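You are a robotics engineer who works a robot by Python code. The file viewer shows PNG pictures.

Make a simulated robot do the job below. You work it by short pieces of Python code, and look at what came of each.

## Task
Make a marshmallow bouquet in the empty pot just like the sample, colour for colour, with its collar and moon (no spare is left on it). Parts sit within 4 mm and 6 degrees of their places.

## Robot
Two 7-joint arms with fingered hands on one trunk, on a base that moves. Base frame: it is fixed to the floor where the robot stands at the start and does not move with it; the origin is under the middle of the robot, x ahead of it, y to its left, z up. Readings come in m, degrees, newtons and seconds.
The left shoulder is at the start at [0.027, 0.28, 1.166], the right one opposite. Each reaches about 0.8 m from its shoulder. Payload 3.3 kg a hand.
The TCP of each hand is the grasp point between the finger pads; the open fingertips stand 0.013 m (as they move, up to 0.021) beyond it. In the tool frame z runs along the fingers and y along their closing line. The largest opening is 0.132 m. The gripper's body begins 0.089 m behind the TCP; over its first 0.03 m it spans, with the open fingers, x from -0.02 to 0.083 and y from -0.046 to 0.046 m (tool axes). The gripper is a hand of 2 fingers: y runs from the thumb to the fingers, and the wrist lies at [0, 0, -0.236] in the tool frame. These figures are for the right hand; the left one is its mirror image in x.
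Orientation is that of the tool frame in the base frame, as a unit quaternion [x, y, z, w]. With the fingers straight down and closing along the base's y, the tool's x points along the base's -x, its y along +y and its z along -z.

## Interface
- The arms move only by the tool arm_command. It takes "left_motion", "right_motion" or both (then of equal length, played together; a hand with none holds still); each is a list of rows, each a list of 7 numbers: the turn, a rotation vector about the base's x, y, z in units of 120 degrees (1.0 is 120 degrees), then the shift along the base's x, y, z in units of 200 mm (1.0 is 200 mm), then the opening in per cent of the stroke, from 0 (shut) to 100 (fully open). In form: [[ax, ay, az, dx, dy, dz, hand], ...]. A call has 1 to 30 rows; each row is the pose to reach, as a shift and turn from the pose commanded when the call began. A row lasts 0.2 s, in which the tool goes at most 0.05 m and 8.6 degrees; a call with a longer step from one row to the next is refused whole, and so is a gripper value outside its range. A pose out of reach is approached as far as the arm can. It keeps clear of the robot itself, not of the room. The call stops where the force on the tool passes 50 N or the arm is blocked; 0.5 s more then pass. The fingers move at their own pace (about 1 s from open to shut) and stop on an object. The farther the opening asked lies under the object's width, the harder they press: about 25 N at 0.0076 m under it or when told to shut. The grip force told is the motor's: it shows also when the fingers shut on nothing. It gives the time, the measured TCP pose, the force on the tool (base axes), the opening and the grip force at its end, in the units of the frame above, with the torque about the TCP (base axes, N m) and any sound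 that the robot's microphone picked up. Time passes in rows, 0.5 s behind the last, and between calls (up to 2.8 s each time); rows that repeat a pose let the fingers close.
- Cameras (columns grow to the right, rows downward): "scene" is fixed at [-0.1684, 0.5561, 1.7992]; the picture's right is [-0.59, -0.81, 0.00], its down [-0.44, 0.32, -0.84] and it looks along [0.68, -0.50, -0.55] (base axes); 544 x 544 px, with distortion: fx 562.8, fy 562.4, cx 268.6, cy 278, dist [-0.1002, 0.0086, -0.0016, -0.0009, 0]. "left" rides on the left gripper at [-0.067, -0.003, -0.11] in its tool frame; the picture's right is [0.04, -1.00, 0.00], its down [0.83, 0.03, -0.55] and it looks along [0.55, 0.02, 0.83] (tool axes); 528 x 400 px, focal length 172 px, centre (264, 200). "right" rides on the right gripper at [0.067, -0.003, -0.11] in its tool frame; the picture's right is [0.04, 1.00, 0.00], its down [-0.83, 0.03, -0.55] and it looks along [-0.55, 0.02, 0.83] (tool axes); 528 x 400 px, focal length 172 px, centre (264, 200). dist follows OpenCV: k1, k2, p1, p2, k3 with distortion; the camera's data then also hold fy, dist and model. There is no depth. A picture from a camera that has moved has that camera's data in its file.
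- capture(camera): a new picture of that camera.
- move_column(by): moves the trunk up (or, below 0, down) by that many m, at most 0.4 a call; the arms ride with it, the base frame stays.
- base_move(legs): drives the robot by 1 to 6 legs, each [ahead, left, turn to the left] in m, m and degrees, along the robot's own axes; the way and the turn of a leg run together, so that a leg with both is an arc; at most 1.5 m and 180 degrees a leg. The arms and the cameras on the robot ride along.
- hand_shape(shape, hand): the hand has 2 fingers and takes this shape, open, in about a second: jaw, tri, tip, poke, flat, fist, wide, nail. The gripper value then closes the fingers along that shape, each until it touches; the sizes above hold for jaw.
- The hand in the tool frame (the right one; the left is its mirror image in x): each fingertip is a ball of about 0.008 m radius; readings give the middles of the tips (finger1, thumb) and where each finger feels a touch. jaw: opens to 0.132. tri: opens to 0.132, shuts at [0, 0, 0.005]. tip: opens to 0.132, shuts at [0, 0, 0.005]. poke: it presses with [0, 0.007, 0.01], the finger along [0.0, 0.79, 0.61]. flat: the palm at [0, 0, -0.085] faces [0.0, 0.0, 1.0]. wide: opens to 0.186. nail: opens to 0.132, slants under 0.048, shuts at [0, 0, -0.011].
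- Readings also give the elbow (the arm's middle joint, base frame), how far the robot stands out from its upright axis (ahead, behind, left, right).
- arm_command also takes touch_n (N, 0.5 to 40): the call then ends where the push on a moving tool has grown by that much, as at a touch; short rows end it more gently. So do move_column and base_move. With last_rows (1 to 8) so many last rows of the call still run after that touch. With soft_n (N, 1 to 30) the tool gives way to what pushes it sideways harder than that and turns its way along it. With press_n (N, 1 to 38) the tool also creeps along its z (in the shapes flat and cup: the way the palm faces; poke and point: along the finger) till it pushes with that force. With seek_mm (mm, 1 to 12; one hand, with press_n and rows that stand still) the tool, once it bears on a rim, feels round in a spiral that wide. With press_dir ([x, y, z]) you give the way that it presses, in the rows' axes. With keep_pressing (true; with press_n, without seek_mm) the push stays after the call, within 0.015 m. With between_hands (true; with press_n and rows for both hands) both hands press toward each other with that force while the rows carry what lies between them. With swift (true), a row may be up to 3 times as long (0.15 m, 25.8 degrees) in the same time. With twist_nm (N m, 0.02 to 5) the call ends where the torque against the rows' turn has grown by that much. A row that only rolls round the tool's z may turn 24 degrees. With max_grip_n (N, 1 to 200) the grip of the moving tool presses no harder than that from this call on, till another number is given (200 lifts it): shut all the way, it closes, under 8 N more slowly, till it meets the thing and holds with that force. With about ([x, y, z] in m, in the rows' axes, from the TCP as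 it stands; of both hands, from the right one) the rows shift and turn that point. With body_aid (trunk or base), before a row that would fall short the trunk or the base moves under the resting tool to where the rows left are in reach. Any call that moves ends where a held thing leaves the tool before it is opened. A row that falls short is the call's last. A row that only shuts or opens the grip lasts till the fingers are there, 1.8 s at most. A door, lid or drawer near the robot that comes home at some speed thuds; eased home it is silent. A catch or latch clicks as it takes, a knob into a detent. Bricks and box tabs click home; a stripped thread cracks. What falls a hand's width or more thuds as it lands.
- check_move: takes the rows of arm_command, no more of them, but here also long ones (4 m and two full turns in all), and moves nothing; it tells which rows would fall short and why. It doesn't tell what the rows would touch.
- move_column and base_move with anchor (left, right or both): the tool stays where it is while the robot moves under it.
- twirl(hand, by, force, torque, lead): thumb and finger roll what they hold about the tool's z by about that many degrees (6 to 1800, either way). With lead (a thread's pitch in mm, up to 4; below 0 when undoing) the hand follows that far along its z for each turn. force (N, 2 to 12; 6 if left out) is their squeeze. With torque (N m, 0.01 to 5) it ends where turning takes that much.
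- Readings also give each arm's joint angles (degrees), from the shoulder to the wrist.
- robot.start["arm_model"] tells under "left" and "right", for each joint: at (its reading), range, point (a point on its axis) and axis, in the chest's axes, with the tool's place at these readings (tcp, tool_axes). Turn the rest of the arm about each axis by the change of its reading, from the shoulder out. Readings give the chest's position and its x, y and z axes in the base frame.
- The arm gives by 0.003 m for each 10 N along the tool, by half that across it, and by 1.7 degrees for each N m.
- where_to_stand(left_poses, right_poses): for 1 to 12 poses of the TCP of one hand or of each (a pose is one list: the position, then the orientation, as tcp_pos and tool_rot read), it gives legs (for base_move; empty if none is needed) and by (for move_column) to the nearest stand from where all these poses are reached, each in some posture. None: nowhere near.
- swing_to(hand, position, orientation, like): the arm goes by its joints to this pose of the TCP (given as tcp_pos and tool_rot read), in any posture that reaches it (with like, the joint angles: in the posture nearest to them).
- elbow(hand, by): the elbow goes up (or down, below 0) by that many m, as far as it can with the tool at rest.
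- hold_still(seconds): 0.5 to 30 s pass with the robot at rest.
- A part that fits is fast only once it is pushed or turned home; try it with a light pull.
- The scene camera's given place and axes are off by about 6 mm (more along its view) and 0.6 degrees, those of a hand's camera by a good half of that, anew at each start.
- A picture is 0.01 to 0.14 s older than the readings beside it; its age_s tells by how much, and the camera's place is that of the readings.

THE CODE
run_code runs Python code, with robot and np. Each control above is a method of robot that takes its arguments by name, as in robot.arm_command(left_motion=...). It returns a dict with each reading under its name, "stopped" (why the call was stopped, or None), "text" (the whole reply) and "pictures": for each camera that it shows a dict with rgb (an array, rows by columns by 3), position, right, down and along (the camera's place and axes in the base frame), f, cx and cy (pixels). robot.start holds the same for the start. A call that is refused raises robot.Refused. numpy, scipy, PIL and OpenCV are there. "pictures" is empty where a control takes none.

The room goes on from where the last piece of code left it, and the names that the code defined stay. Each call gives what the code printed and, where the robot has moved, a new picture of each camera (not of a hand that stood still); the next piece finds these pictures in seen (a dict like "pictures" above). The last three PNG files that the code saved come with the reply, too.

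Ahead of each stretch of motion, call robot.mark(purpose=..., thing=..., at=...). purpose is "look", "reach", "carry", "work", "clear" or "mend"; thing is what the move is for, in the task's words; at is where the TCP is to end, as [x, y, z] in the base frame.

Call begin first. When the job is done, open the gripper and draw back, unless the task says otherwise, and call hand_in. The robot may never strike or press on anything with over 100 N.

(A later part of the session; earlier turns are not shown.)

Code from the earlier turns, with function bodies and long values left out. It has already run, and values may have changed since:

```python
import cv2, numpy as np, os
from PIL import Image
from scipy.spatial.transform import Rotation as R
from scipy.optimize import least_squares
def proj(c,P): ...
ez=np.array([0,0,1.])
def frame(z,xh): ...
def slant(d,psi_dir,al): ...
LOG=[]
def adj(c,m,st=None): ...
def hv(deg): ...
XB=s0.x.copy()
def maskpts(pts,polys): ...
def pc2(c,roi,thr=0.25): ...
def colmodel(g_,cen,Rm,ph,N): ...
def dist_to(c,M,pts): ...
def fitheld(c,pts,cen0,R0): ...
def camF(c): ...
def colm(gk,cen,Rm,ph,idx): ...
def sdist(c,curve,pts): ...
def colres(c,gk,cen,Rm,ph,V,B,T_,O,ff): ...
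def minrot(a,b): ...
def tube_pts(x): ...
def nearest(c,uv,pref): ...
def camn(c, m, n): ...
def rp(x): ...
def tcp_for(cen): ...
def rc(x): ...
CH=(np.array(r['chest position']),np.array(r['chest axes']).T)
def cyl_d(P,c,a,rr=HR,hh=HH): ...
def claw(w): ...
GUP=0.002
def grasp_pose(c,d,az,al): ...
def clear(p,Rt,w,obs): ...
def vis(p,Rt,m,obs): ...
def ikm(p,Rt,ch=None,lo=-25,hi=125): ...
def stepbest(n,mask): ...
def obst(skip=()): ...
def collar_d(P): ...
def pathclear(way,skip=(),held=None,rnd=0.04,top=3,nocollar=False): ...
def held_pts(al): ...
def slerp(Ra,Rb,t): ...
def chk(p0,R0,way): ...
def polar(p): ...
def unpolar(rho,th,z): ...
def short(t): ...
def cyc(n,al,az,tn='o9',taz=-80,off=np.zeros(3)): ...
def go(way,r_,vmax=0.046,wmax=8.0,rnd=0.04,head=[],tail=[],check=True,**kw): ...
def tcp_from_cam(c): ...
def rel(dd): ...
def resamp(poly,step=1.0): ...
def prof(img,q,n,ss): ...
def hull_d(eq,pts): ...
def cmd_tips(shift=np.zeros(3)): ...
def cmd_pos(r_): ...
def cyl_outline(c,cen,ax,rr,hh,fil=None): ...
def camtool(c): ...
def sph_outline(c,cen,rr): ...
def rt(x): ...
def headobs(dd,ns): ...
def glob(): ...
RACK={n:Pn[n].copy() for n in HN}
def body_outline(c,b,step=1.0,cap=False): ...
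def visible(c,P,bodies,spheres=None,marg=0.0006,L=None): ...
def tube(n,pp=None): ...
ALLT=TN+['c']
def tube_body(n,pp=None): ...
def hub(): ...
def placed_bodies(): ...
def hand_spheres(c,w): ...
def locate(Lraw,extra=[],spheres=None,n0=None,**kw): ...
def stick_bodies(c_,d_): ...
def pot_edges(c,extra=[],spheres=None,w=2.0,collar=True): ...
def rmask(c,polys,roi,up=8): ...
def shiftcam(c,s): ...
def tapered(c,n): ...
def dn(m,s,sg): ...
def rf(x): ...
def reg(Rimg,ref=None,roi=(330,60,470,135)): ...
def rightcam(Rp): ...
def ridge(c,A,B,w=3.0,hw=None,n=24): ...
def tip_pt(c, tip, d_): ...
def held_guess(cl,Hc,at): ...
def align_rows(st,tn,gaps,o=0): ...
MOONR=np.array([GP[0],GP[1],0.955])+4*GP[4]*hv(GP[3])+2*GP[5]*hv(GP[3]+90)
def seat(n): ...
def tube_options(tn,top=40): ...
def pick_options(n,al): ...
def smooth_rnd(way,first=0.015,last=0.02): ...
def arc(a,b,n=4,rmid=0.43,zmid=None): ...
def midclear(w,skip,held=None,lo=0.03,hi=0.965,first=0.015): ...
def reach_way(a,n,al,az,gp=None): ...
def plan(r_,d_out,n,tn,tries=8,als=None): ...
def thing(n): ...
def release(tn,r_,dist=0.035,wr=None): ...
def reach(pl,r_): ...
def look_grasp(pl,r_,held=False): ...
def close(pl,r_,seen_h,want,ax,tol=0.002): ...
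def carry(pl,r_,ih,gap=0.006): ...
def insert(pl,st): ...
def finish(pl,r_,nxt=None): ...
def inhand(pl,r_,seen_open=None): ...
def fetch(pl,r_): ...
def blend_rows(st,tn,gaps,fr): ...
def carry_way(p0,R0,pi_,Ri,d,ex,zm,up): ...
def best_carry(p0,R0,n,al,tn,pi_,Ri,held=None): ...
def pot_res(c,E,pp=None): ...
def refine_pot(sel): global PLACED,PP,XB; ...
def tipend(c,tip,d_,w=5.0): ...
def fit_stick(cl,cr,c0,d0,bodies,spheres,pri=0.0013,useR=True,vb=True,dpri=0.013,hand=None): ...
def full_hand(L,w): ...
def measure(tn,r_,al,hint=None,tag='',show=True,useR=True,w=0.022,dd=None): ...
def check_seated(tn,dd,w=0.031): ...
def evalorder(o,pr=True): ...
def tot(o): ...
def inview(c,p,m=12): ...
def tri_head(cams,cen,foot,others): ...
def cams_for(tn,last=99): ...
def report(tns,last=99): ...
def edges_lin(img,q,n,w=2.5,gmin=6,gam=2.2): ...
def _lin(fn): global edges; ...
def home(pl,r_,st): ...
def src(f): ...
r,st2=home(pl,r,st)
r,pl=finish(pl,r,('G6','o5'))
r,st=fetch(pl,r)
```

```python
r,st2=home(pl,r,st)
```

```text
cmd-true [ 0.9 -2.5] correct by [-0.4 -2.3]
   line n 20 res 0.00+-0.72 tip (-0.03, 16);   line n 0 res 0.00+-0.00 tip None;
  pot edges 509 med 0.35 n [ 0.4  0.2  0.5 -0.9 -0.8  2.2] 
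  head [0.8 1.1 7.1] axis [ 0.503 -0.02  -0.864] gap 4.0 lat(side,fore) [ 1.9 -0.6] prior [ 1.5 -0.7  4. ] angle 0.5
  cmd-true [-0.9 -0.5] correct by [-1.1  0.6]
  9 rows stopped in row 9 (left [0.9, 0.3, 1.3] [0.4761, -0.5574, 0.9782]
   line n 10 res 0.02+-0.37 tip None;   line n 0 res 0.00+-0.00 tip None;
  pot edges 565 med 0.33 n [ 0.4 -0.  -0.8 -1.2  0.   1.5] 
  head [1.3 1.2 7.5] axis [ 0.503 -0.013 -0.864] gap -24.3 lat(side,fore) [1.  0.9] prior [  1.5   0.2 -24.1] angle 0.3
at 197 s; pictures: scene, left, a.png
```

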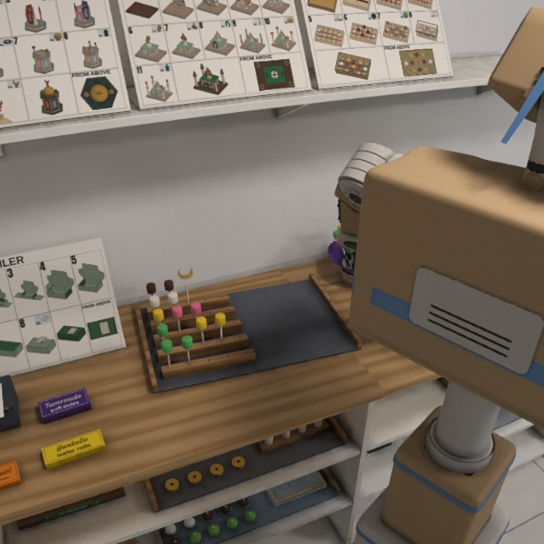

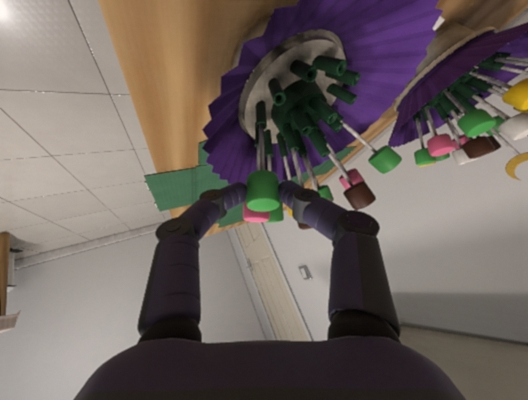

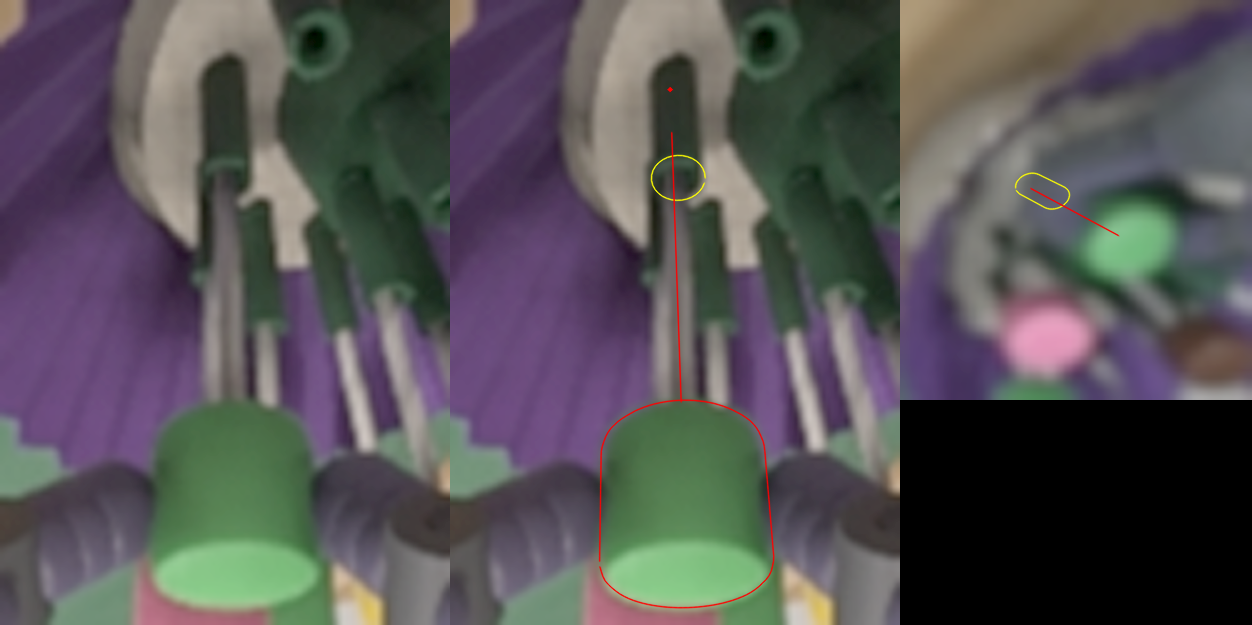

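```python
r,pl=finish(pl,r,('W1','i4')); print(pl)
if pl: r=reach(pl,r);seen_h,want,ax,ct=look_grasp(pl,r)
```

```text
W1 i4 al 35 az 15 taz -75 (10.8, 46) (14.4, 44.4, 25) ok
  reach [(12.6, 'i6', 0.08), (15.1, 'o5', 0.04), (21.0, 'M', 0.91)] carry [(22.2, 'M', 0.12), (23.5, 'i6', 0.96), (28.3, 'tc', 0.96), (0, -0.022)]
t 199.3 stop None p [0.4653, -0.5538, 1.0101] F [1.1, -0.6, 0.0] open 0.0305 grip 0.0 q [32.6, 27.2, -65.8, 107.8, -24.5, -96.3, -10.9] chest z 1.4203
   left joints allow a turn about the tool's z of [190.0, -240.0]
  o5 rests: depth 24.1 r 86.5 z 972.3 azimuth off -0.9 mm tilt 24.6 off-axis 2.1
{'n': 'W1', 'tn': 'i4', 'al': 35, 'az': 15, 'taz': -75}
[(13.0, 'i6', 0.08), (14.0, 'o5', 0.04), (21.0, 'M', 0.91)] off [ 1.4  0.3 -1.3]
22 rows t 204.8 stop None p [0.9798, 0.0071, 0.9312] F [0.6, 0.1, 0.9] open 0.037 grip 0.0 q [-8.5, 22.8, 92.2, 64.7, -8.4, -52.3, -76.7] chest z 1.4199
   left joints allow a turn about the tool's z of [220.0, -360.0]
  head in tool: map [-1.3 -0.8  4.7] seen [-0.6 -0.   6. ] wanted [-1.1  0.   6.6] fit 0.16
at 205 s; pictures: scene, left, c.png, b.png
```

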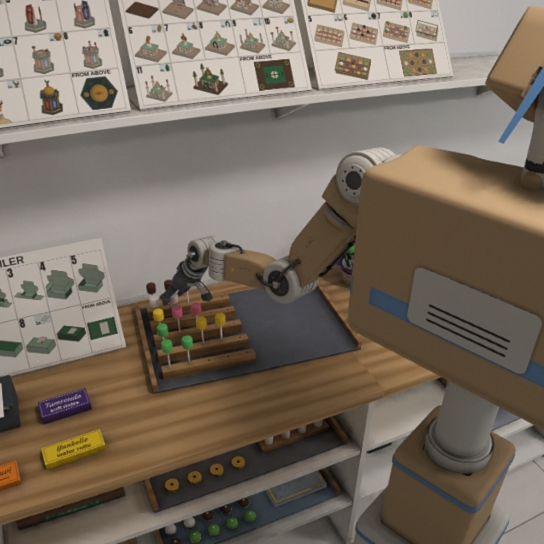

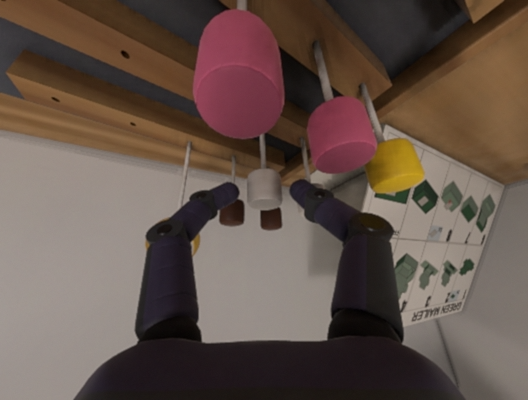

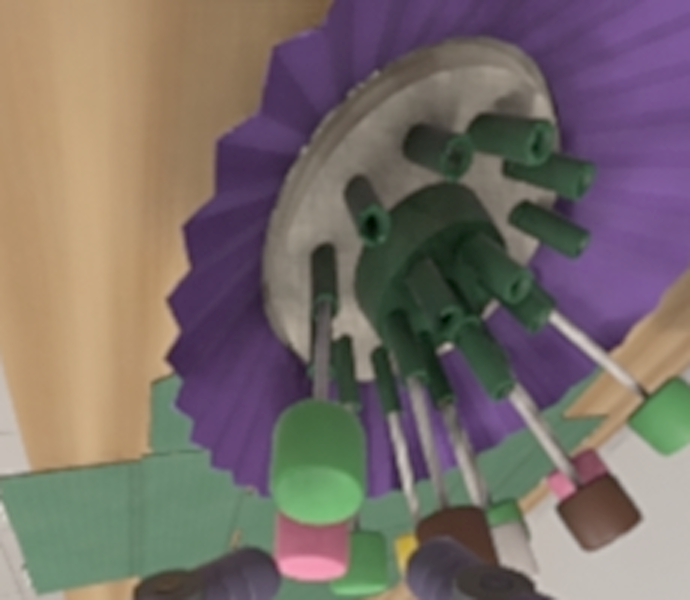

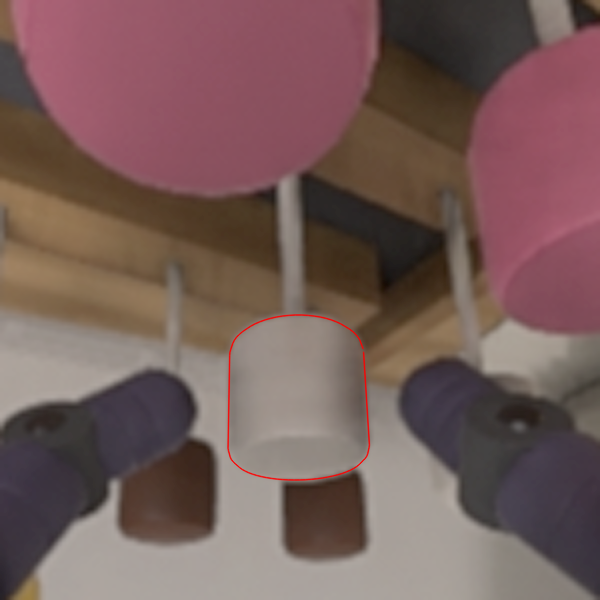

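```python
r,st=fetch(pl,r)
```

```text
t 206.1 stop None p [0.98, 0.007, 0.9311] F [0.1, 0.8, -1.1] open 0.0231 grip 8.4 q [-8.5, 22.8, 92.2, 64.6, -8.4, -52.3, -76.7] chest z 1.4199
   left_mean force [-0.09, -0.11, 0.07]
   left_touch [[0.0, 0.0131, 0.0052], [-0.0001, -0.0131, 0.0041]]
   right_mean force [0.2, 0.08, 0.16]
   left joints allow a turn about the tool's z of [220.0, -360.0]
  head in tool: map [-1.4 -0.9  4.7] seen [ 0.3 -0.2  6.1] wanted [-1.1  0.   6.6] fit 0.19
  in hand [ 0.1 -0.2  5.8] [ 0.573 -0.012 -0.819]
[(20.4, 'M', 0.12), (23.7, 'i6', 0.96), (31.4, 'W0', 0.05), (0, -0.022)] off [ 1.9  0.1 -0.7]
22 rows t 211.8 stop None p [0.5232, -0.5429, 1.0424] F [0.1, -0.5, -0.4] open 0.0221 grip 7.8 q [26.4, 46.1, -57.5, 122.1, -20.4, -80.8, -4.0] chest z 1.4195
   left_touch [[-0.0001, 0.0131, 0.0054], [0.0011, -0.0131, 0.0048]]
   left joints allow a turn about the tool's z of [230.0, -270.0]
   line n 24 res 0.02+-0.41 tip (-0.08, 38);   line n 18 res -0.50+-0.27 tip None;
  pot edges 574 med 0.42 n [ 0.1 -0.4 -0.6 -1.   0.3  2.1] 
  head [0.5 0.1 5.6] axis [ 0.575  0.004 -0.818] gap 14.4 lat(side,fore) [-2.2  0.4] prior [-0.9  0.4 13.9] angle 1.0
at 212 s; pictures: scene, left, b.png, a.png
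```

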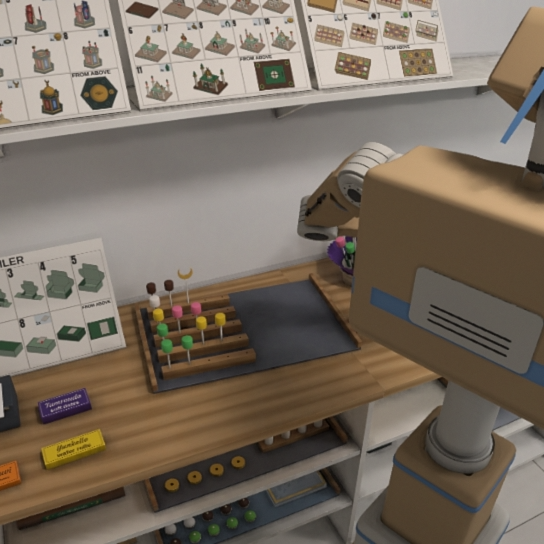

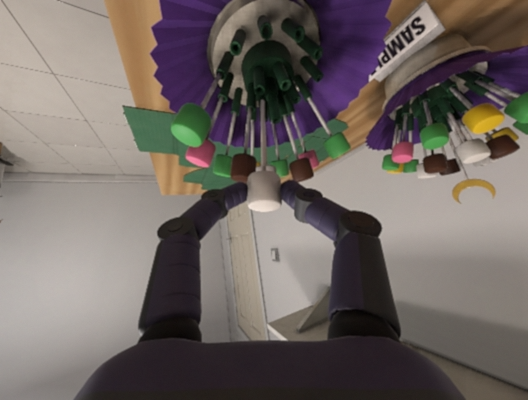

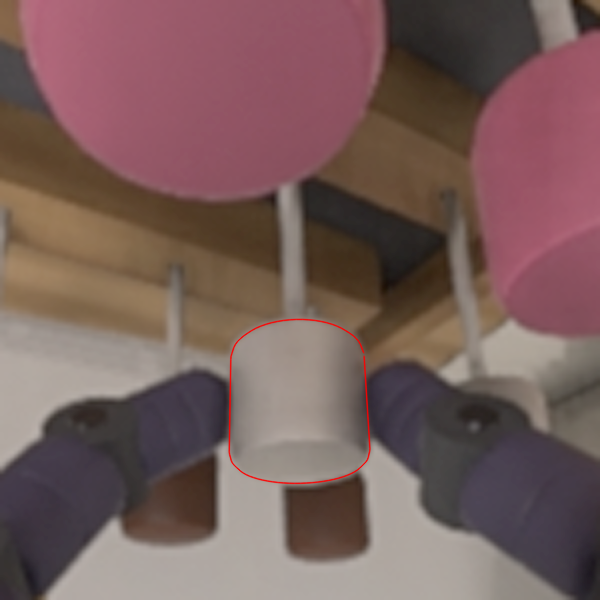

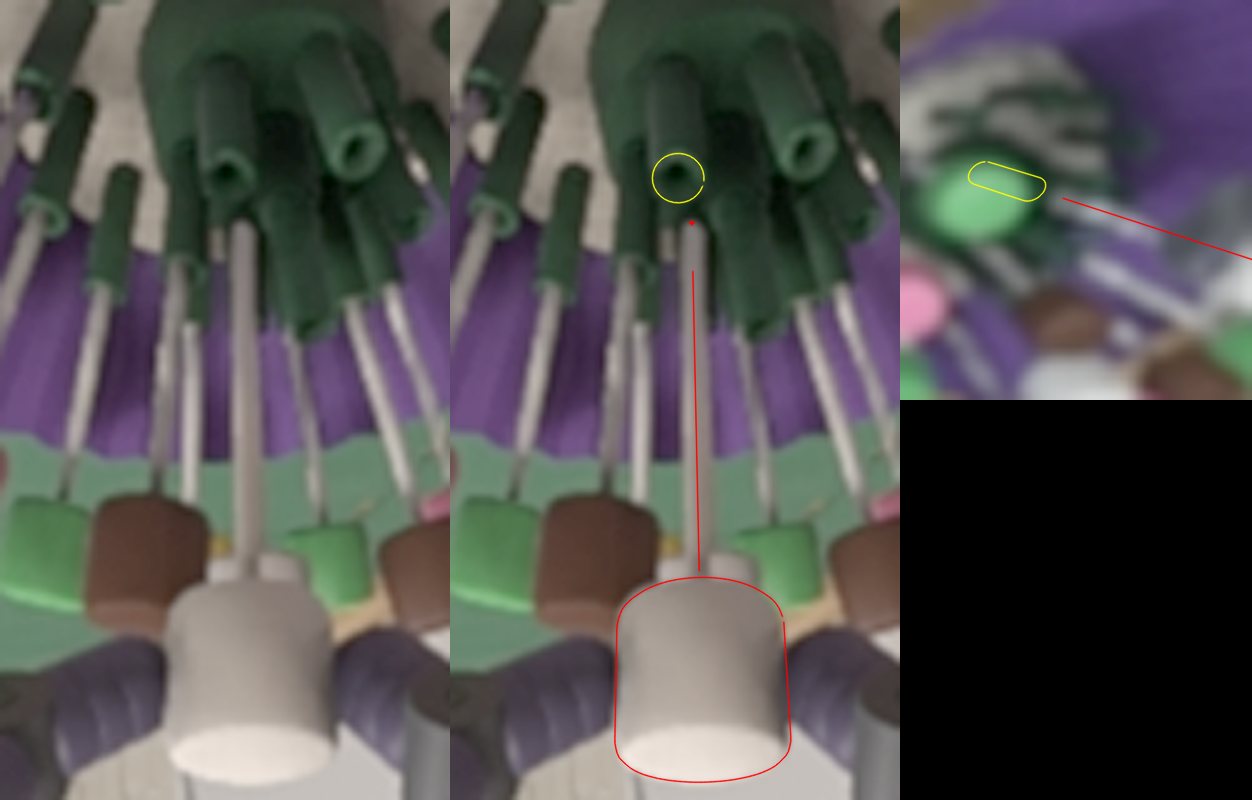

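```python
r,st2=home(pl,r,st)
```

```text
cmd-true [ 0.6 -0.2] correct by [ 1.6 -0.2]
  11 rows stopped in row 11 (lef [0.4, 0.0, 0.8] [0.5264, -0.5489, 1.0038]
   line n 14 res 0.04+-0.41 tip None;   line n 0 res 0.00+-0.00 tip None;
  pot edges 606 med 0.40 n [ 0.4  0.  -0.2 -0.2 -1.1  1.1] 
  head [ 1.  -0.2  5.3] axis [ 0.574  0.018 -0.819] gap -24.6 lat(side,fore) [0.3 0.9] prior [  1.8   0.6 -25.1] angle 1.7
at 215 s; pictures: scene, left, a.png
```

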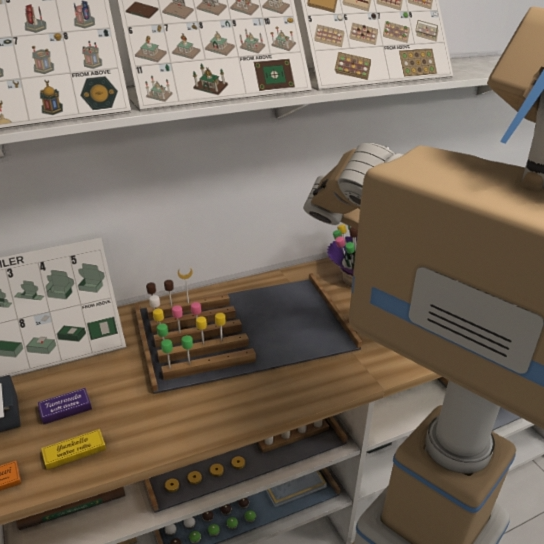

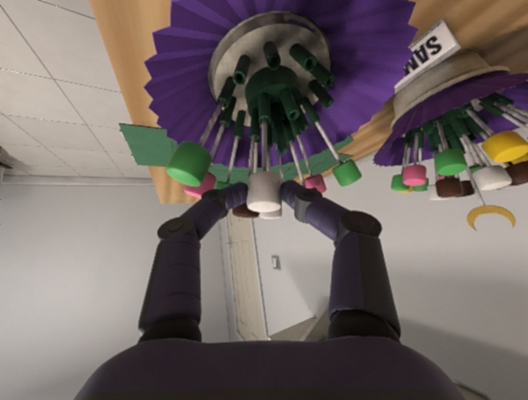

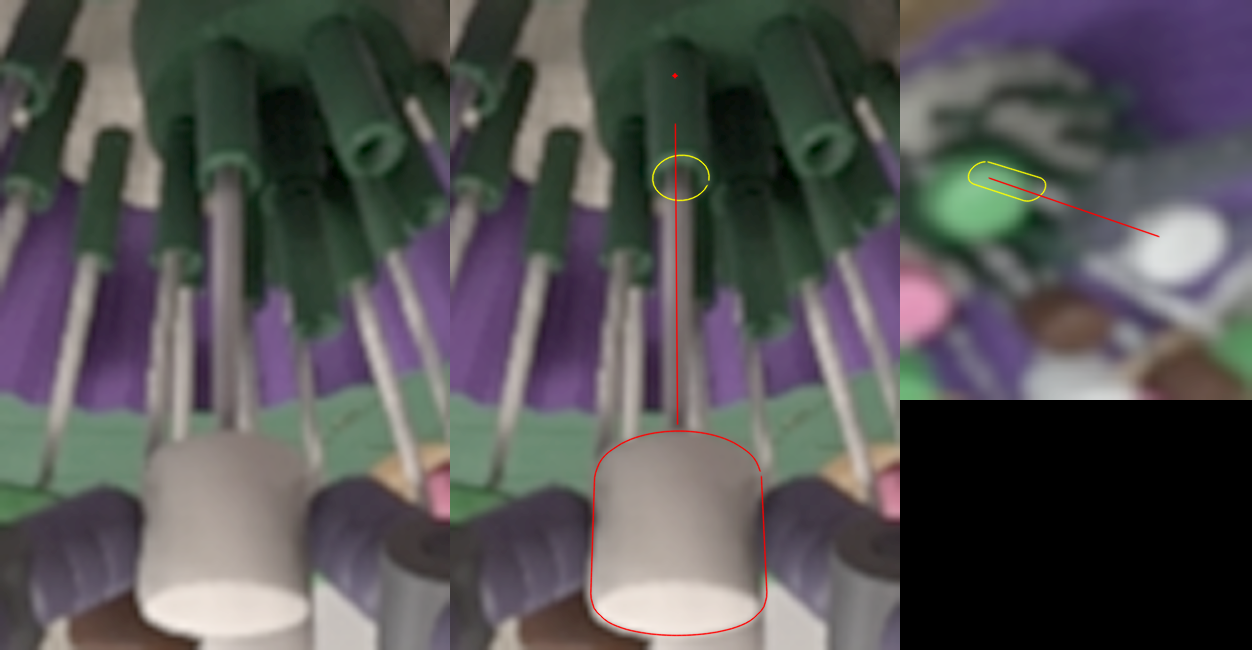

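```python
r,pl=finish(pl,r,('B3','i2')); print(pl)
if pl: r=reach(pl,r);seen_h,want,ax,ct=look_grasp(pl,r)
```

```text
t 216.6 stop None p [0.5218, -0.5443, 1.0372] F [0.7, -0.6, 0.0] open 0.0304 grip 0.1 q [29.8, 46.9, -62.4, 121.0, -20.2, -79.6, -0.6] chest z 1.4196
   left joints allow a turn about the tool's z of [280.0, -310.0]
  i4 rests: depth 24.6 r 45.1 z 999.1 azimuth off -1.2 mm tilt 13.7 off-axis 2.8
None
at 217 s; pictures: scene, left, c.png
```

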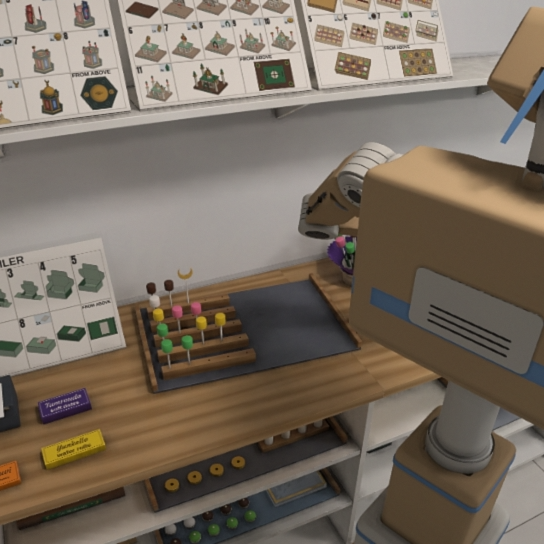

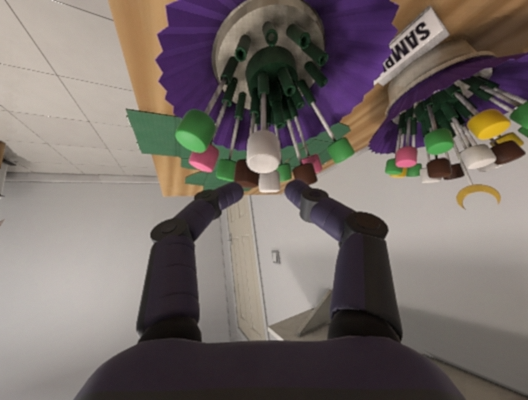

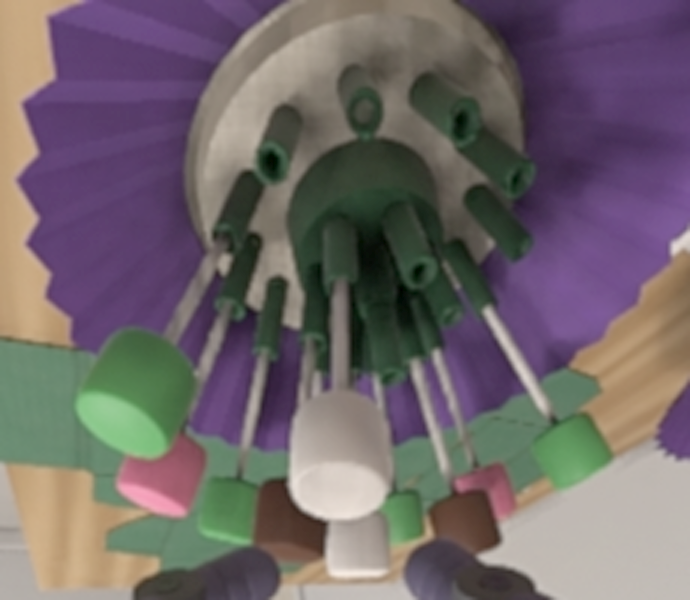

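```python
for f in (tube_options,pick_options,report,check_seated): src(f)
to=tube_options('i2');print(to[:12])
for al in (20,25,30,35,40,45): print(al,pick_options('B3',al)[:4],pick_options('B2',al)[:4])
```

```text
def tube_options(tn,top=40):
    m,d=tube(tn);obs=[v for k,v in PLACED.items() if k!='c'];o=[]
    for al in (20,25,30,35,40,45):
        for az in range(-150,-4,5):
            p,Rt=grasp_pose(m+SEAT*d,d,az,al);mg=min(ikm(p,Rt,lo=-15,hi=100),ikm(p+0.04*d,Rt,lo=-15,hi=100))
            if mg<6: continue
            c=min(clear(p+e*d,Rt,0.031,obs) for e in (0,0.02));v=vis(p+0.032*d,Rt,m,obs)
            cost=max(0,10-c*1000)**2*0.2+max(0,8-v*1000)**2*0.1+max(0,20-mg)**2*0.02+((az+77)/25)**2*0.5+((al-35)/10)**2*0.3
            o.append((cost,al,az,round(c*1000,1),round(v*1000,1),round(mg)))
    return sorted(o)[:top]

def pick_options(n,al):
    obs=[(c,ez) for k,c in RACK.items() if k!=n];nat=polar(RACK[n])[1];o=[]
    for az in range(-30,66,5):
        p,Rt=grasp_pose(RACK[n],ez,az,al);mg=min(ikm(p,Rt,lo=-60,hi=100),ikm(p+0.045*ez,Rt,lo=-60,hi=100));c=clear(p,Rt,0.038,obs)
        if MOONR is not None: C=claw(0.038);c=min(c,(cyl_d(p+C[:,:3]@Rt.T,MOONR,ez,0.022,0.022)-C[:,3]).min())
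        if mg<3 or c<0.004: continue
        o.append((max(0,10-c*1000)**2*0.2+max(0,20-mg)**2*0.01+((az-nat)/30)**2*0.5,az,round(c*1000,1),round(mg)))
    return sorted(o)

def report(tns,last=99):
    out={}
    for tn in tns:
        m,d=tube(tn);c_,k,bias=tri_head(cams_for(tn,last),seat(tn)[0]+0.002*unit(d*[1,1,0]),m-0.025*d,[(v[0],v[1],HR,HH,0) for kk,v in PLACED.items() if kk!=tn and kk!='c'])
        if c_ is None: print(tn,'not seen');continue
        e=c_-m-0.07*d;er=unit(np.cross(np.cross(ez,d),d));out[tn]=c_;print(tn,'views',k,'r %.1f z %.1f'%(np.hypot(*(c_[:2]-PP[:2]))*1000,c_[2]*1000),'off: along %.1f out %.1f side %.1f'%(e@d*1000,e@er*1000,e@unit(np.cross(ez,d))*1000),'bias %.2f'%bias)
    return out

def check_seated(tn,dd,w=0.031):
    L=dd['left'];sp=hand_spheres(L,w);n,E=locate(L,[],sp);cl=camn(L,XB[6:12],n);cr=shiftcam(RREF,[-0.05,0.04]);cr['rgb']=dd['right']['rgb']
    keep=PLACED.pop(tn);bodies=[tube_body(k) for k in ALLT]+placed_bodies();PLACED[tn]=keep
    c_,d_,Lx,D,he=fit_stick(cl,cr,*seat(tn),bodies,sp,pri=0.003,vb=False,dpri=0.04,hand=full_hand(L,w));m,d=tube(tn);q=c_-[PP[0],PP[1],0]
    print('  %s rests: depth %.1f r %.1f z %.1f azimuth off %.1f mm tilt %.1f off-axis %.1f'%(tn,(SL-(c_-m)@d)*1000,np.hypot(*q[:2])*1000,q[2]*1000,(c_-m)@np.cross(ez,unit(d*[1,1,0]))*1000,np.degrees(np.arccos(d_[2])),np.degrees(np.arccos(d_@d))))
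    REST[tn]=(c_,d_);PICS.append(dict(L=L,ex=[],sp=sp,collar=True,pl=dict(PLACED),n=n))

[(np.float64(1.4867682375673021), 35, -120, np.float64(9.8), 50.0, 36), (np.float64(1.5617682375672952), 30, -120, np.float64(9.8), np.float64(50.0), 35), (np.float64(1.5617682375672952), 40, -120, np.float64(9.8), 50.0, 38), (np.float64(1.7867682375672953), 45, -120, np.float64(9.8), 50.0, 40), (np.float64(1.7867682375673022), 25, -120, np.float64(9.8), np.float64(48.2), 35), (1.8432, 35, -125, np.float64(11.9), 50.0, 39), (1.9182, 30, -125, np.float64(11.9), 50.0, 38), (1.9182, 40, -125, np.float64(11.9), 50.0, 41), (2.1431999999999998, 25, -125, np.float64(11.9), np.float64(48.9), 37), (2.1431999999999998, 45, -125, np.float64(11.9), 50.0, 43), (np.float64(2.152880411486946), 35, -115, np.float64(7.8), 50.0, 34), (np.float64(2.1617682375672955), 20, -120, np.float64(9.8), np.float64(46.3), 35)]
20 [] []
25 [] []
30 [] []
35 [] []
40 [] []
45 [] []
at 217 s; pictures: none, as the robot has not moved
```

```python
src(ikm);print({k:v.round(4).tolist() for k,v in RACK.items()},MOONR)
for n in ('B3','B2'):
    obs=[(c,ez) for k,c in RACK.items() if k!=n]
    for al in (30,35,40,45,50,55):
        row=[]
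        for az in range(-10,61,10):
            p,Rt=grasp_pose(RACK[n],ez,az,al);mg=min(ikm(p,Rt,lo=-60,hi=100),ikm(p+0.045*ez,Rt,lo=-60,hi=100));c=clear(p,Rt,0.038,obs)
            C=claw(0.038);cm=(cyl_d(p+C[:,:3]@Rt.T,MOONR,ez,0.022,0.022)-C[:,3]).min()
            row.append('%d:%d/%.0f/%.0f'%(az,mg,c*1000,cm*1000))
        print(n,al,' '.join(row))
```

```text
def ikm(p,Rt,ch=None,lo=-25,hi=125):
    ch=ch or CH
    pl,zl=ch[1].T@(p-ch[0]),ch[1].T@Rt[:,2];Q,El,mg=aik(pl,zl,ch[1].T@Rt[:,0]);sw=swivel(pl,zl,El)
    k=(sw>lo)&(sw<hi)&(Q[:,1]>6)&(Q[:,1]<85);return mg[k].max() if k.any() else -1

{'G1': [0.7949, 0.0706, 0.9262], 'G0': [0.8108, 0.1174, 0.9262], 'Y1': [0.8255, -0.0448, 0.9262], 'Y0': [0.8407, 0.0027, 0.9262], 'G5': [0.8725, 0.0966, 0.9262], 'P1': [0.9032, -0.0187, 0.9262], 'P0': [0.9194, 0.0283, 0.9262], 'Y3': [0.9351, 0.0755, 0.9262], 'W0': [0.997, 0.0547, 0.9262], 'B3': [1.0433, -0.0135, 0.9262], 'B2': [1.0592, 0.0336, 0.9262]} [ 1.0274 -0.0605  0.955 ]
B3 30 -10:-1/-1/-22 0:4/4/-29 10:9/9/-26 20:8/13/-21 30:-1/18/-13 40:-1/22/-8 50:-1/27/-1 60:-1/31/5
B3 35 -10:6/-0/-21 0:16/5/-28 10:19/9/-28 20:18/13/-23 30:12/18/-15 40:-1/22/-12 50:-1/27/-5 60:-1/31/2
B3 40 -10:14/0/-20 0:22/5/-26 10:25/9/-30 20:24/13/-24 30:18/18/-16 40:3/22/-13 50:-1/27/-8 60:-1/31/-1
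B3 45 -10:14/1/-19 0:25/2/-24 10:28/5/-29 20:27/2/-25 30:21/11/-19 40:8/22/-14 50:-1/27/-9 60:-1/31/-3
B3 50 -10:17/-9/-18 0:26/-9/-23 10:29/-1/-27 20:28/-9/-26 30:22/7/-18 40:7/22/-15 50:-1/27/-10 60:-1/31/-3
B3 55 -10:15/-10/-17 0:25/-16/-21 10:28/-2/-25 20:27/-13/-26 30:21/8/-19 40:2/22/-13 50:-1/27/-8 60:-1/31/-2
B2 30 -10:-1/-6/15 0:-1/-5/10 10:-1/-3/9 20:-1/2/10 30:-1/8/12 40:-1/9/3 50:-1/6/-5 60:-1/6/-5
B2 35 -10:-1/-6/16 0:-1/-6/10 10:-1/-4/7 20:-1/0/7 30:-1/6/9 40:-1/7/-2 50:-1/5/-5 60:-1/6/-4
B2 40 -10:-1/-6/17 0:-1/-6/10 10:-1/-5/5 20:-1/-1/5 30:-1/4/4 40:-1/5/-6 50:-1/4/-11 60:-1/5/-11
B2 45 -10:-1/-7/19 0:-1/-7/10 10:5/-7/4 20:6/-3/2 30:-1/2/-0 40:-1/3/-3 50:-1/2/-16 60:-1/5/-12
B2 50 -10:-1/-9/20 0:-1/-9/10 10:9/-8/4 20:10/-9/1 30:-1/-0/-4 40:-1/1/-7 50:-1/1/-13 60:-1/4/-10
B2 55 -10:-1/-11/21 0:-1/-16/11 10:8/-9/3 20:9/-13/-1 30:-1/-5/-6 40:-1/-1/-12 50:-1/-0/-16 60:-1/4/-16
at 217 s; pictures: none, as the robot has not moved
```

```python
SM=np.array([0.8624,-0.596,1.05])
def moon_views(P,maxd=0.45):
    out=[]
    for i,dd in enumerate(LOG):
        if 'left' not in dd: continue
        c=adj(dd['left'],XB[6:12]);v=P-c['position']
        if v@c['along']<0.03 or np.linalg.norm(v)>maxd: continue
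        u=proj(c,P)[0]
        if not(10<u[0]<518 and 10<u[1]<390): continue
        out.append((i,c,u,np.linalg.norm(v),v))
    return out
def sheet(views,name,cols=9,S=150,ext=0.04):
    T=[]
    for i,c,u,dist,v in views:
        hw=int(max(14,ext*172/(v@c['along'])*1.15));im=cv2.copyMakeBorder(c['rgb'],200,200,200,200,cv2.BORDER_CONSTANT)
        x,y=int(u[0])+200,int(u[1])+200;t=cv2.resize(im[y-hw:y+hw,x-hw:x+hw],(S,S),interpolation=cv2.INTER_CUBIC)
        t=((t/255.)**0.75*255).astype(np.uint8).copy()
        cv2.putText(t,'%d az%d el%d'%(i,np.degrees(np.arctan2(v[1],v[0])),np.degrees(np.arcsin(v[2]/dist))),(2,12),0,0.42,(255,0,0),1);T.append(t)
    while len(T)%cols: T.append(np.zeros((S,S,3),np.uint8))
    Image.fromarray(np.vstack([np.hstack(T[k:k+cols]) for k in range(0,len(T),cols)])).save(name)
VS=moon_views(SM,0.6);VR=moon_views(MOONR);print(len(VS),len(VR))
sheet(VS,'a.png');sheet(VR,'b.png')
```

```text
16 25
at 217 s; pictures: a.png, b.png
```

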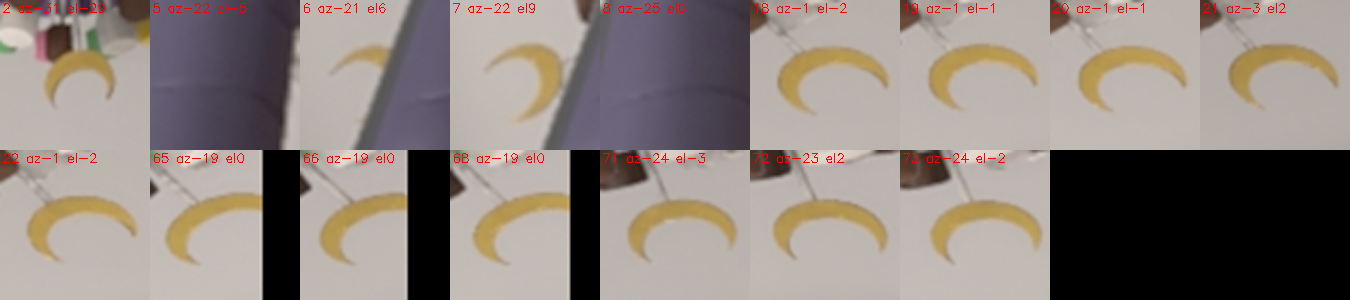

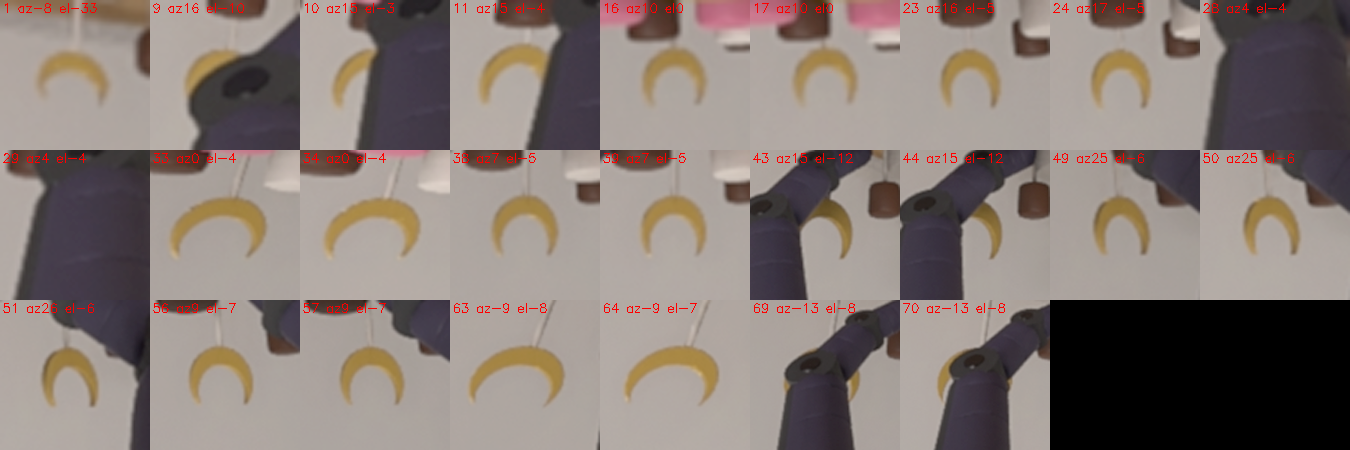

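```python
def yel_contour(c,u,hw):
    im=c['rgb'].astype(np.float32);x0,y0=max(0,int(u[0]-hw)),max(0,int(u[1]-hw));x1,y1=min(528,int(u[0]+hw)),min(400,int(u[1]+hw));s=6
    sub=im[y0:y1,x0:x1];Y=(sub[...,0]+sub[...,1])/2-sub[...,2];Yb=cv2.resize(Y,None,fx=s,fy=s,interpolation=cv2.INTER_CUBIC)
    big=cv2.resize(sub,None,fx=s,fy=s,interpolation=cv2.INTER_CUBIC);okc=(big[...,1]>0.68*big[...,0])
    hi=np.percentile(Yb[okc&(Yb>50)],70);lo=np.median(Yb[(Yb<30)&(big.mean(2)>120)]);M=((Yb>(hi+lo)/2)&okc).astype(np.uint8)
    nl,lab,stt,cen=cv2.connectedComponentsWithStats(M);k=1+np.argmax(stt[1:,4])
    cs,_=cv2.findContours((lab==k).astype(np.uint8),cv2.RETR_EXTERNAL,cv2.CHAIN_APPROX_NONE);P=cs[0][:,0,:][::4].astype(float)
    wall=cv2.erode(((big.mean(2)>100)&(big[...,1]>0.68*big[...,0])).astype(np.uint8),np.ones((17,17),np.uint8));ok=wall[P[:,1].astype(int),P[:,0].astype(int)]>0
    ok&=(P[:,0]>6)&(P[:,0]<Yb.shape[1]-8)&(P[:,1]>6)&(P[:,1]<Yb.shape[0]-8)
    return (P[ok]+.5)/s-.5+[x0,y0]
def rays(c,U):
    D=((U[:,0]-c['cx'])/c['f'])[:,None]*c['right']+((U[:,1]-c['cy'])/c['f'])[:,None]*c['down']+c['along'];return D/np.linalg.norm(D,axis=1)[:,None]
def moonF(psi,roll=0,lean=0):
    a=np.array([np.cos(psi),np.sin(psi),0]);nrm=np.cross(a,ez);F=np.stack([a,ez,nrm],1);return F@R.from_rotvec([lean,0,roll]).as_matrix()
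def cres_sdf(x,y,sh):
    Ro,Ri,e=sh[:3];return np.maximum(np.hypot(x,y)-Ro,Ri-np.hypot(x,y-e))
def moon_res(c,U,C,F,sh):
    def sd(U):
        D=rays(c,U)@F;o=F.T@(c['position']-C);best=None
        for h in (-.5,-.25,0,.25,.5):
            t=(h*sh[3]-o[2])/D[:,2];v=cres_sdf(o[0]+t*D[:,0],o[1]+t*D[:,1],sh);best=v if best is None else np.minimum(best,v)
        return best
    s0=sd(U);gx=sd(U+[.05,0])-s0;gy=sd(U+[0,.05])-s0;return s0/np.maximum(np.hypot(gx,gy)/.05,1e-4)
def mk(views,ids):
    return [(i,c,yel_contour(c,u,0.04*172/(v@c['along'])*1.5)) for i,c,u,dist,v in views if i in ids]
DR=mk(VR,(1,16,17,23,24,33,34,32,38,39,49,50,51,56,57,63,64));DS=mk(VS,(2,7,18,19,20,21,22,65,66,68,71,72,73))
print([(i,len(U)) for i,c,U in DR],[(i,len(U)) for i,c,U in DS])
def fit_moons(DR,DS,x0,fix=None):
    n1,n2=len(DR),len(DS)
    def f(x):
        sh=x[12:16];out=[];k=17
        for D,o in ((DR,0),(DS,6)):
            F=moonF(*x[o+3:o+6])
            for i,c,U in D:
                off=x[k:k+2];k+=2;out.append((moon_res(c,U+off,x[o:o+3],F,sh)-x[16])/0.3/2);out.append(off/0.8)
        out.append([(x[15]-0.004)/0.003,x[16]/0.3,x[4]/0.03,x[5]/0.03,x[10]/0.01,x[11]/0.01])
        return np.concatenate(out)
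    x0=np.r_[x0,np.zeros(2*(n1+n2))];sc=np.r_[[.001]*3,[.02]*3,[.001]*3,[.02]*3,[.001]*4,.1,np.ones(2*(n1+n2))*.5]
    return least_squares(f,x0,x_scale=sc,loss='soft_l1',f_scale=0.7,max_nfev=40)
q=fit_moons(DR,DS,np.r_[MOONR+[0,0,0.002],np.radians(71),0,0,SM+[0,0,0.002],np.radians(74),0,0,0.022,0.019,0.008,0.004,0])
x=q.x;sd=np.sqrt(np.diag(np.linalg.inv(q.jac.T@q.jac)))
print('rack',x[:3].round(4),np.degrees(x[3:6]).round(1),'+-',(sd[:3]*1000).round(1),np.degrees(sd[3:6]).round(1));print('sample',x[6:9].round(4),np.degrees(x[9:12]).round(1),'+-',(sd[6:9]*1000).round(1),np.degrees(sd[9:12]).round(1));print('shape',(x[12:16]*1000).round(1),x[16].round(2),np.median(abs(q.fun))*0.6)
MQ=x.copy()
```

```text
[(1, 0), (16, 4), (17, 0), (23, 35), (24, 65), (33, 54), (34, 174), (38, 45), (39, 81), (49, 11), (50, 25), (51, 16), (56, 58), (57, 40), (63, 63), (64, 174)] [(2, 68), (7, 93), (18, 168), (19, 172), (20, 169), (21, 134), (22, 172), (65, 138), (66, 128), (68, 138), (71, 160), (72, 180), (73, 165)]
rack [ 1.0273 -0.0613  0.959 ] [71.7  0.1 -0.4] +- [0.7 0.2 0.3] [0.4 0.8 0.8]
sample [ 0.8624 -0.5963  1.0531] [74.5 -0.1 -1.1] +- [0.9 0.3 0.4] [0.4 0.4 0.8]
shape [20.7 17.8  7.4  4.1] 0.01 0.4308157085714817
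at 217 s; pictures: none, as the robot has not moved
```

```python
MC=MQ[:3].copy();MSH=MQ[12:16].copy();MG=MC-0.0153*ez
def moon_pose(g,az,al):
    z,e=slant(ez,hv(az),al);Rt=frame(z,e*np.cos(np.radians(al))+ez*np.sin(np.radians(al)));return g-0.005*z,Rt
print(GUP,CH[0],r['chest position'])
for dz in (0,-0.06,-0.12,-0.18):
    ch=(CH[0]+[0,0,dz],CH[1]);print('trunk',dz)
    for al in (25,30,35,40,45,55):
        print('  al',al,' '.join('%d:%d'%(az,min(ikm(*moon_pose(MG,az,al),ch=ch,lo=-60,hi=100),ikm(*moon_pose(MG+0.04*ez,az,al),ch=ch,lo=-60,hi=100))) for az in (20,30,40,45,50,55,60,66,72)))
m,d=tube('c');g=m+(0.1127-0.026)*ez
for al in (25,30,35,40,45):
    print('pot al',al,' '.join('%d:%d/%.0f'%(az,min(ikm(*moon_pose(g,az,al),lo=-15,hi=100),ikm(*moon_pose(g+0.04*ez,az,al),lo=-15,hi=100)),1000*clear(*moon_pose(g,az,al),0.02,[seat(k) for k in ALLT if k!='c'])) for az in (-120,-110,-101,-90,-80)))
```

```text
0.002 [ 0.1769 -0.1752  1.4202] [0.1781, -0.1754, 1.4196]
trunk 0
  al 25 20:24 30:20 40:11 45:1 50:-1 55:-1 60:-1 66:-1 72:-1
  al 30 20:32 30:27 40:19 45:13 50:2 55:-1 60:-1 66:-1 72:-1
  al 35 20:37 30:32 40:24 45:18 50:9 55:-1 60:-1 66:-1 72:-1
  al 40 20:40 30:35 40:27 45:21 50:12 55:-1 60:-1 66:-1 72:-1
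  al 45 20:42 30:37 40:28 45:21 50:11 55:-1 60:-1 66:-1 72:-1
  al 55 20:41 30:36 40:25 45:16 50:-1 55:-1 60:-1 66:-1 72:-1
trunk -0.06
  al 25 20:39 30:37 40:32 45:28 50:24 55:18 60:11 66:-1 72:-1
  al 30 20:42 30:40 40:37 45:34 50:29 55:24 60:16 66:-1 72:-1
  al 35 20:45 30:42 40:40 45:37 50:33 55:27 60:19 66:2 72:-1
  al 40 20:50 30:45 40:41 45:40 50:35 55:28 60:20 66:1 72:-1
  al 45 20:49 30:48 40:42 45:40 50:35 55:28 60:19 66:-1 72:-1
  al 55 20:46 30:47 40:43 45:40 50:33 55:25 60:12 66:-1 72:-1
trunk -0.12
  al 25 20:27 30:26 40:26 45:26 50:26 55:25 60:23 66:20 72:10
  al 30 20:30 30:28 40:27 45:26 50:26 55:27 60:25 66:23 72:13
  al 35 20:33 30:31 40:28 45:27 50:26 55:26 60:26 66:23 72:14
  al 40 20:38 30:34 40:30 45:28 50:27 55:26 60:27 66:24 72:13
  al 45 20:43 30:37 40:31 45:29 50:27 55:26 60:27 66:24 72:10
  al 55 20:47 30:42 40:34 45:32 50:28 55:26 60:27 66:21 72:-1
trunk -0.18
  al 25 20:14 30:14 40:15 45:16 50:16 55:18 60:17 66:16 72:16
  al 30 20:17 30:15 40:14 45:14 50:15 55:16 60:18 66:17 72:16
  al 35 20:20 30:18 40:15 45:14 50:14 55:15 60:16 66:18 72:16
  al 40 20:25 30:21 40:17 45:16 50:14 55:14 60:16 66:18 72:16
  al 45 20:30 30:25 40:19 45:17 50:15 55:14 60:15 66:18 72:16
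  al 55 20:41 30:32 40:24 45:24 50:20 55:14 60:15 66:18 72:16
pot al 25 -120:22/19 -110:22/20 -101:20/21 -90:16/20 -80:11/19
pot al 30 -120:30/19 -110:30/20 -101:28/21 -90:22/20 -80:16/19
pot al 35 -120:38/19 -110:36/20 -101:33/21 -90:30/20 -80:22/19
pot al 40 -120:40/19 -110:35/20 -101:31/21 -90:28/20 -80:27/19
pot al 45 -120:40/19 -110:34/20 -101:30/21 -90:27/20 -80:25/19
at 217 s; pictures: none, as the robot has not moved
```

```python
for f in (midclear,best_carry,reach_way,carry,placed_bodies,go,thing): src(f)
pl=plan(r,None,'W0','i0');print(pl)
```

```text
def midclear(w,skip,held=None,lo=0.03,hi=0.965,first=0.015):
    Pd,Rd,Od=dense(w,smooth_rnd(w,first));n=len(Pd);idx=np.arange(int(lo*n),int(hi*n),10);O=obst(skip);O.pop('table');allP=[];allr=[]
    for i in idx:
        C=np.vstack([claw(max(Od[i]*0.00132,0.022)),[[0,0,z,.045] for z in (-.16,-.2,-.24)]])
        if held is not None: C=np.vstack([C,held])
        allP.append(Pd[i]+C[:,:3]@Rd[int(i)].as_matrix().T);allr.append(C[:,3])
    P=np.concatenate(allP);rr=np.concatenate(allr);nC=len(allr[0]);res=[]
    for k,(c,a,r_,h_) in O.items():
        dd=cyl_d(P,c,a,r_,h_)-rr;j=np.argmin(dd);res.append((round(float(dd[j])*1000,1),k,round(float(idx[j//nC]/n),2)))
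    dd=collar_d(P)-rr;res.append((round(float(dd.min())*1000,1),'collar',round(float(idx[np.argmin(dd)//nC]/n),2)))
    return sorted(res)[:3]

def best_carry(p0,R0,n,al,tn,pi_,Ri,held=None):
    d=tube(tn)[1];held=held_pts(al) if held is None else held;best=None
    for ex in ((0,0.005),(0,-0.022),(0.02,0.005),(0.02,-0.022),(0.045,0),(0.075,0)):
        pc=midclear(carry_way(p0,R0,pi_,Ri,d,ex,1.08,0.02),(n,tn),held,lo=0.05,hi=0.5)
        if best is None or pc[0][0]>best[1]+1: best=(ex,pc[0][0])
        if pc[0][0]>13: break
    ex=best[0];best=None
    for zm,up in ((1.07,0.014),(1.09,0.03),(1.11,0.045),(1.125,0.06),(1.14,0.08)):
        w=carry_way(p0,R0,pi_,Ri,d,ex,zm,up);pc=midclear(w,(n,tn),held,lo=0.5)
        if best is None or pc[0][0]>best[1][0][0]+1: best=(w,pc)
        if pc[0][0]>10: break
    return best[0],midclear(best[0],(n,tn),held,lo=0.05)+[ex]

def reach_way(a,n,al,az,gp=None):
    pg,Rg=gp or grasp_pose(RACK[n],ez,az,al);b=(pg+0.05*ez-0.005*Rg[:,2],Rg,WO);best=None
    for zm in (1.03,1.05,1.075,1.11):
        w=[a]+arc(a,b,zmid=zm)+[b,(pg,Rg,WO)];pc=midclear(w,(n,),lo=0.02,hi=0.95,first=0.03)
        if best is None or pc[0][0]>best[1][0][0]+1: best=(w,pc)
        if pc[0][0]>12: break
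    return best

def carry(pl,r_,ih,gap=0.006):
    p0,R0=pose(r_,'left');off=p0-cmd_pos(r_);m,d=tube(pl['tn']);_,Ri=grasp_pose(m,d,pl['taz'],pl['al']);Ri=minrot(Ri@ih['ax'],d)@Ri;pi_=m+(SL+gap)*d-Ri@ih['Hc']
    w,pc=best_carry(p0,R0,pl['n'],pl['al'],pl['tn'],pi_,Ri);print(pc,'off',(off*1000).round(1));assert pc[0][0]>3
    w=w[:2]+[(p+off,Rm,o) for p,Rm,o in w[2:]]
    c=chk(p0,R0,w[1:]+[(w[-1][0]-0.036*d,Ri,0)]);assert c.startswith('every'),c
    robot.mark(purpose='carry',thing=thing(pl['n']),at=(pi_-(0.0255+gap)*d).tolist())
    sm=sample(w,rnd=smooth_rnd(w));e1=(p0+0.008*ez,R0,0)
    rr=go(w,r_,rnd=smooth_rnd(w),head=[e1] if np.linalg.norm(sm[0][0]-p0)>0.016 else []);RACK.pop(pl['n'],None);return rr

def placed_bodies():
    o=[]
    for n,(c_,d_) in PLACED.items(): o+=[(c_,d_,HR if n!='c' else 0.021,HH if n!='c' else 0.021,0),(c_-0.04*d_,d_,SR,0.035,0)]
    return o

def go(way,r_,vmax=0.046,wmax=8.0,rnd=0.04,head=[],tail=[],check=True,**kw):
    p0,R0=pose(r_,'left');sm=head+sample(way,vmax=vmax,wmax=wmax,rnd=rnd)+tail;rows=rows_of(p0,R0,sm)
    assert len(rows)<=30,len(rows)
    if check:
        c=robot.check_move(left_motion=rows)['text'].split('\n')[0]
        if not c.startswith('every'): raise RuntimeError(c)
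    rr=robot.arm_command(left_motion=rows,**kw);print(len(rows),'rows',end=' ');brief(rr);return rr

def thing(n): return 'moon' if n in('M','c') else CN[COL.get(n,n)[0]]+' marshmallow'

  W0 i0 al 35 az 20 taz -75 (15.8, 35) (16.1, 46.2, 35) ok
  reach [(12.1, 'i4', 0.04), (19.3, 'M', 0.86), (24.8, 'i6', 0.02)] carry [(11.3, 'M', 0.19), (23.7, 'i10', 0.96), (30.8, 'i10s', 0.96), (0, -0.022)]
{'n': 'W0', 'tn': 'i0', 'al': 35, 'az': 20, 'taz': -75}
at 217 s; pictures: scene
```

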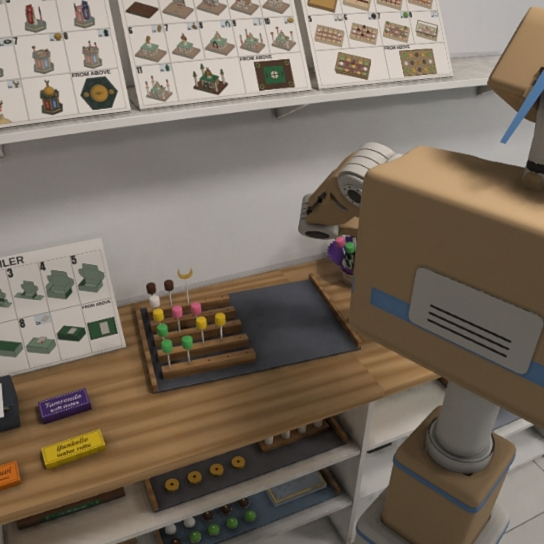

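```python
MOONR=np.array([MC[0],MC[1],0.955])
r=reach(pl,r);seen_h,want,ax,ct=look_grasp(pl,r)
```

```text
[(12.1, 'i4', 0.04), (19.5, 'M', 0.86), (24.8, 'i6', 0.02)] off [-0.1 -1.1 -0.8]
22 rows t 222.1 stop None p [0.9959, 0.0524, 0.931] F [0.8, 0.2, 0.0] open 0.0372 grip 0.1 q [-37.8, 37.9, 62.8, 49.2, -26.7, -33.2, -14.5] chest z 1.4201
   left joints allow a turn about the tool's z of [260.0, -340.0]
  head in tool: map [-1.4 -3.7  3.8] seen [-0.8 -3.   5.4] wanted [-1.1  0.   6.6] fit 0.15
at 222 s; pictures: scene, left, b.png
```

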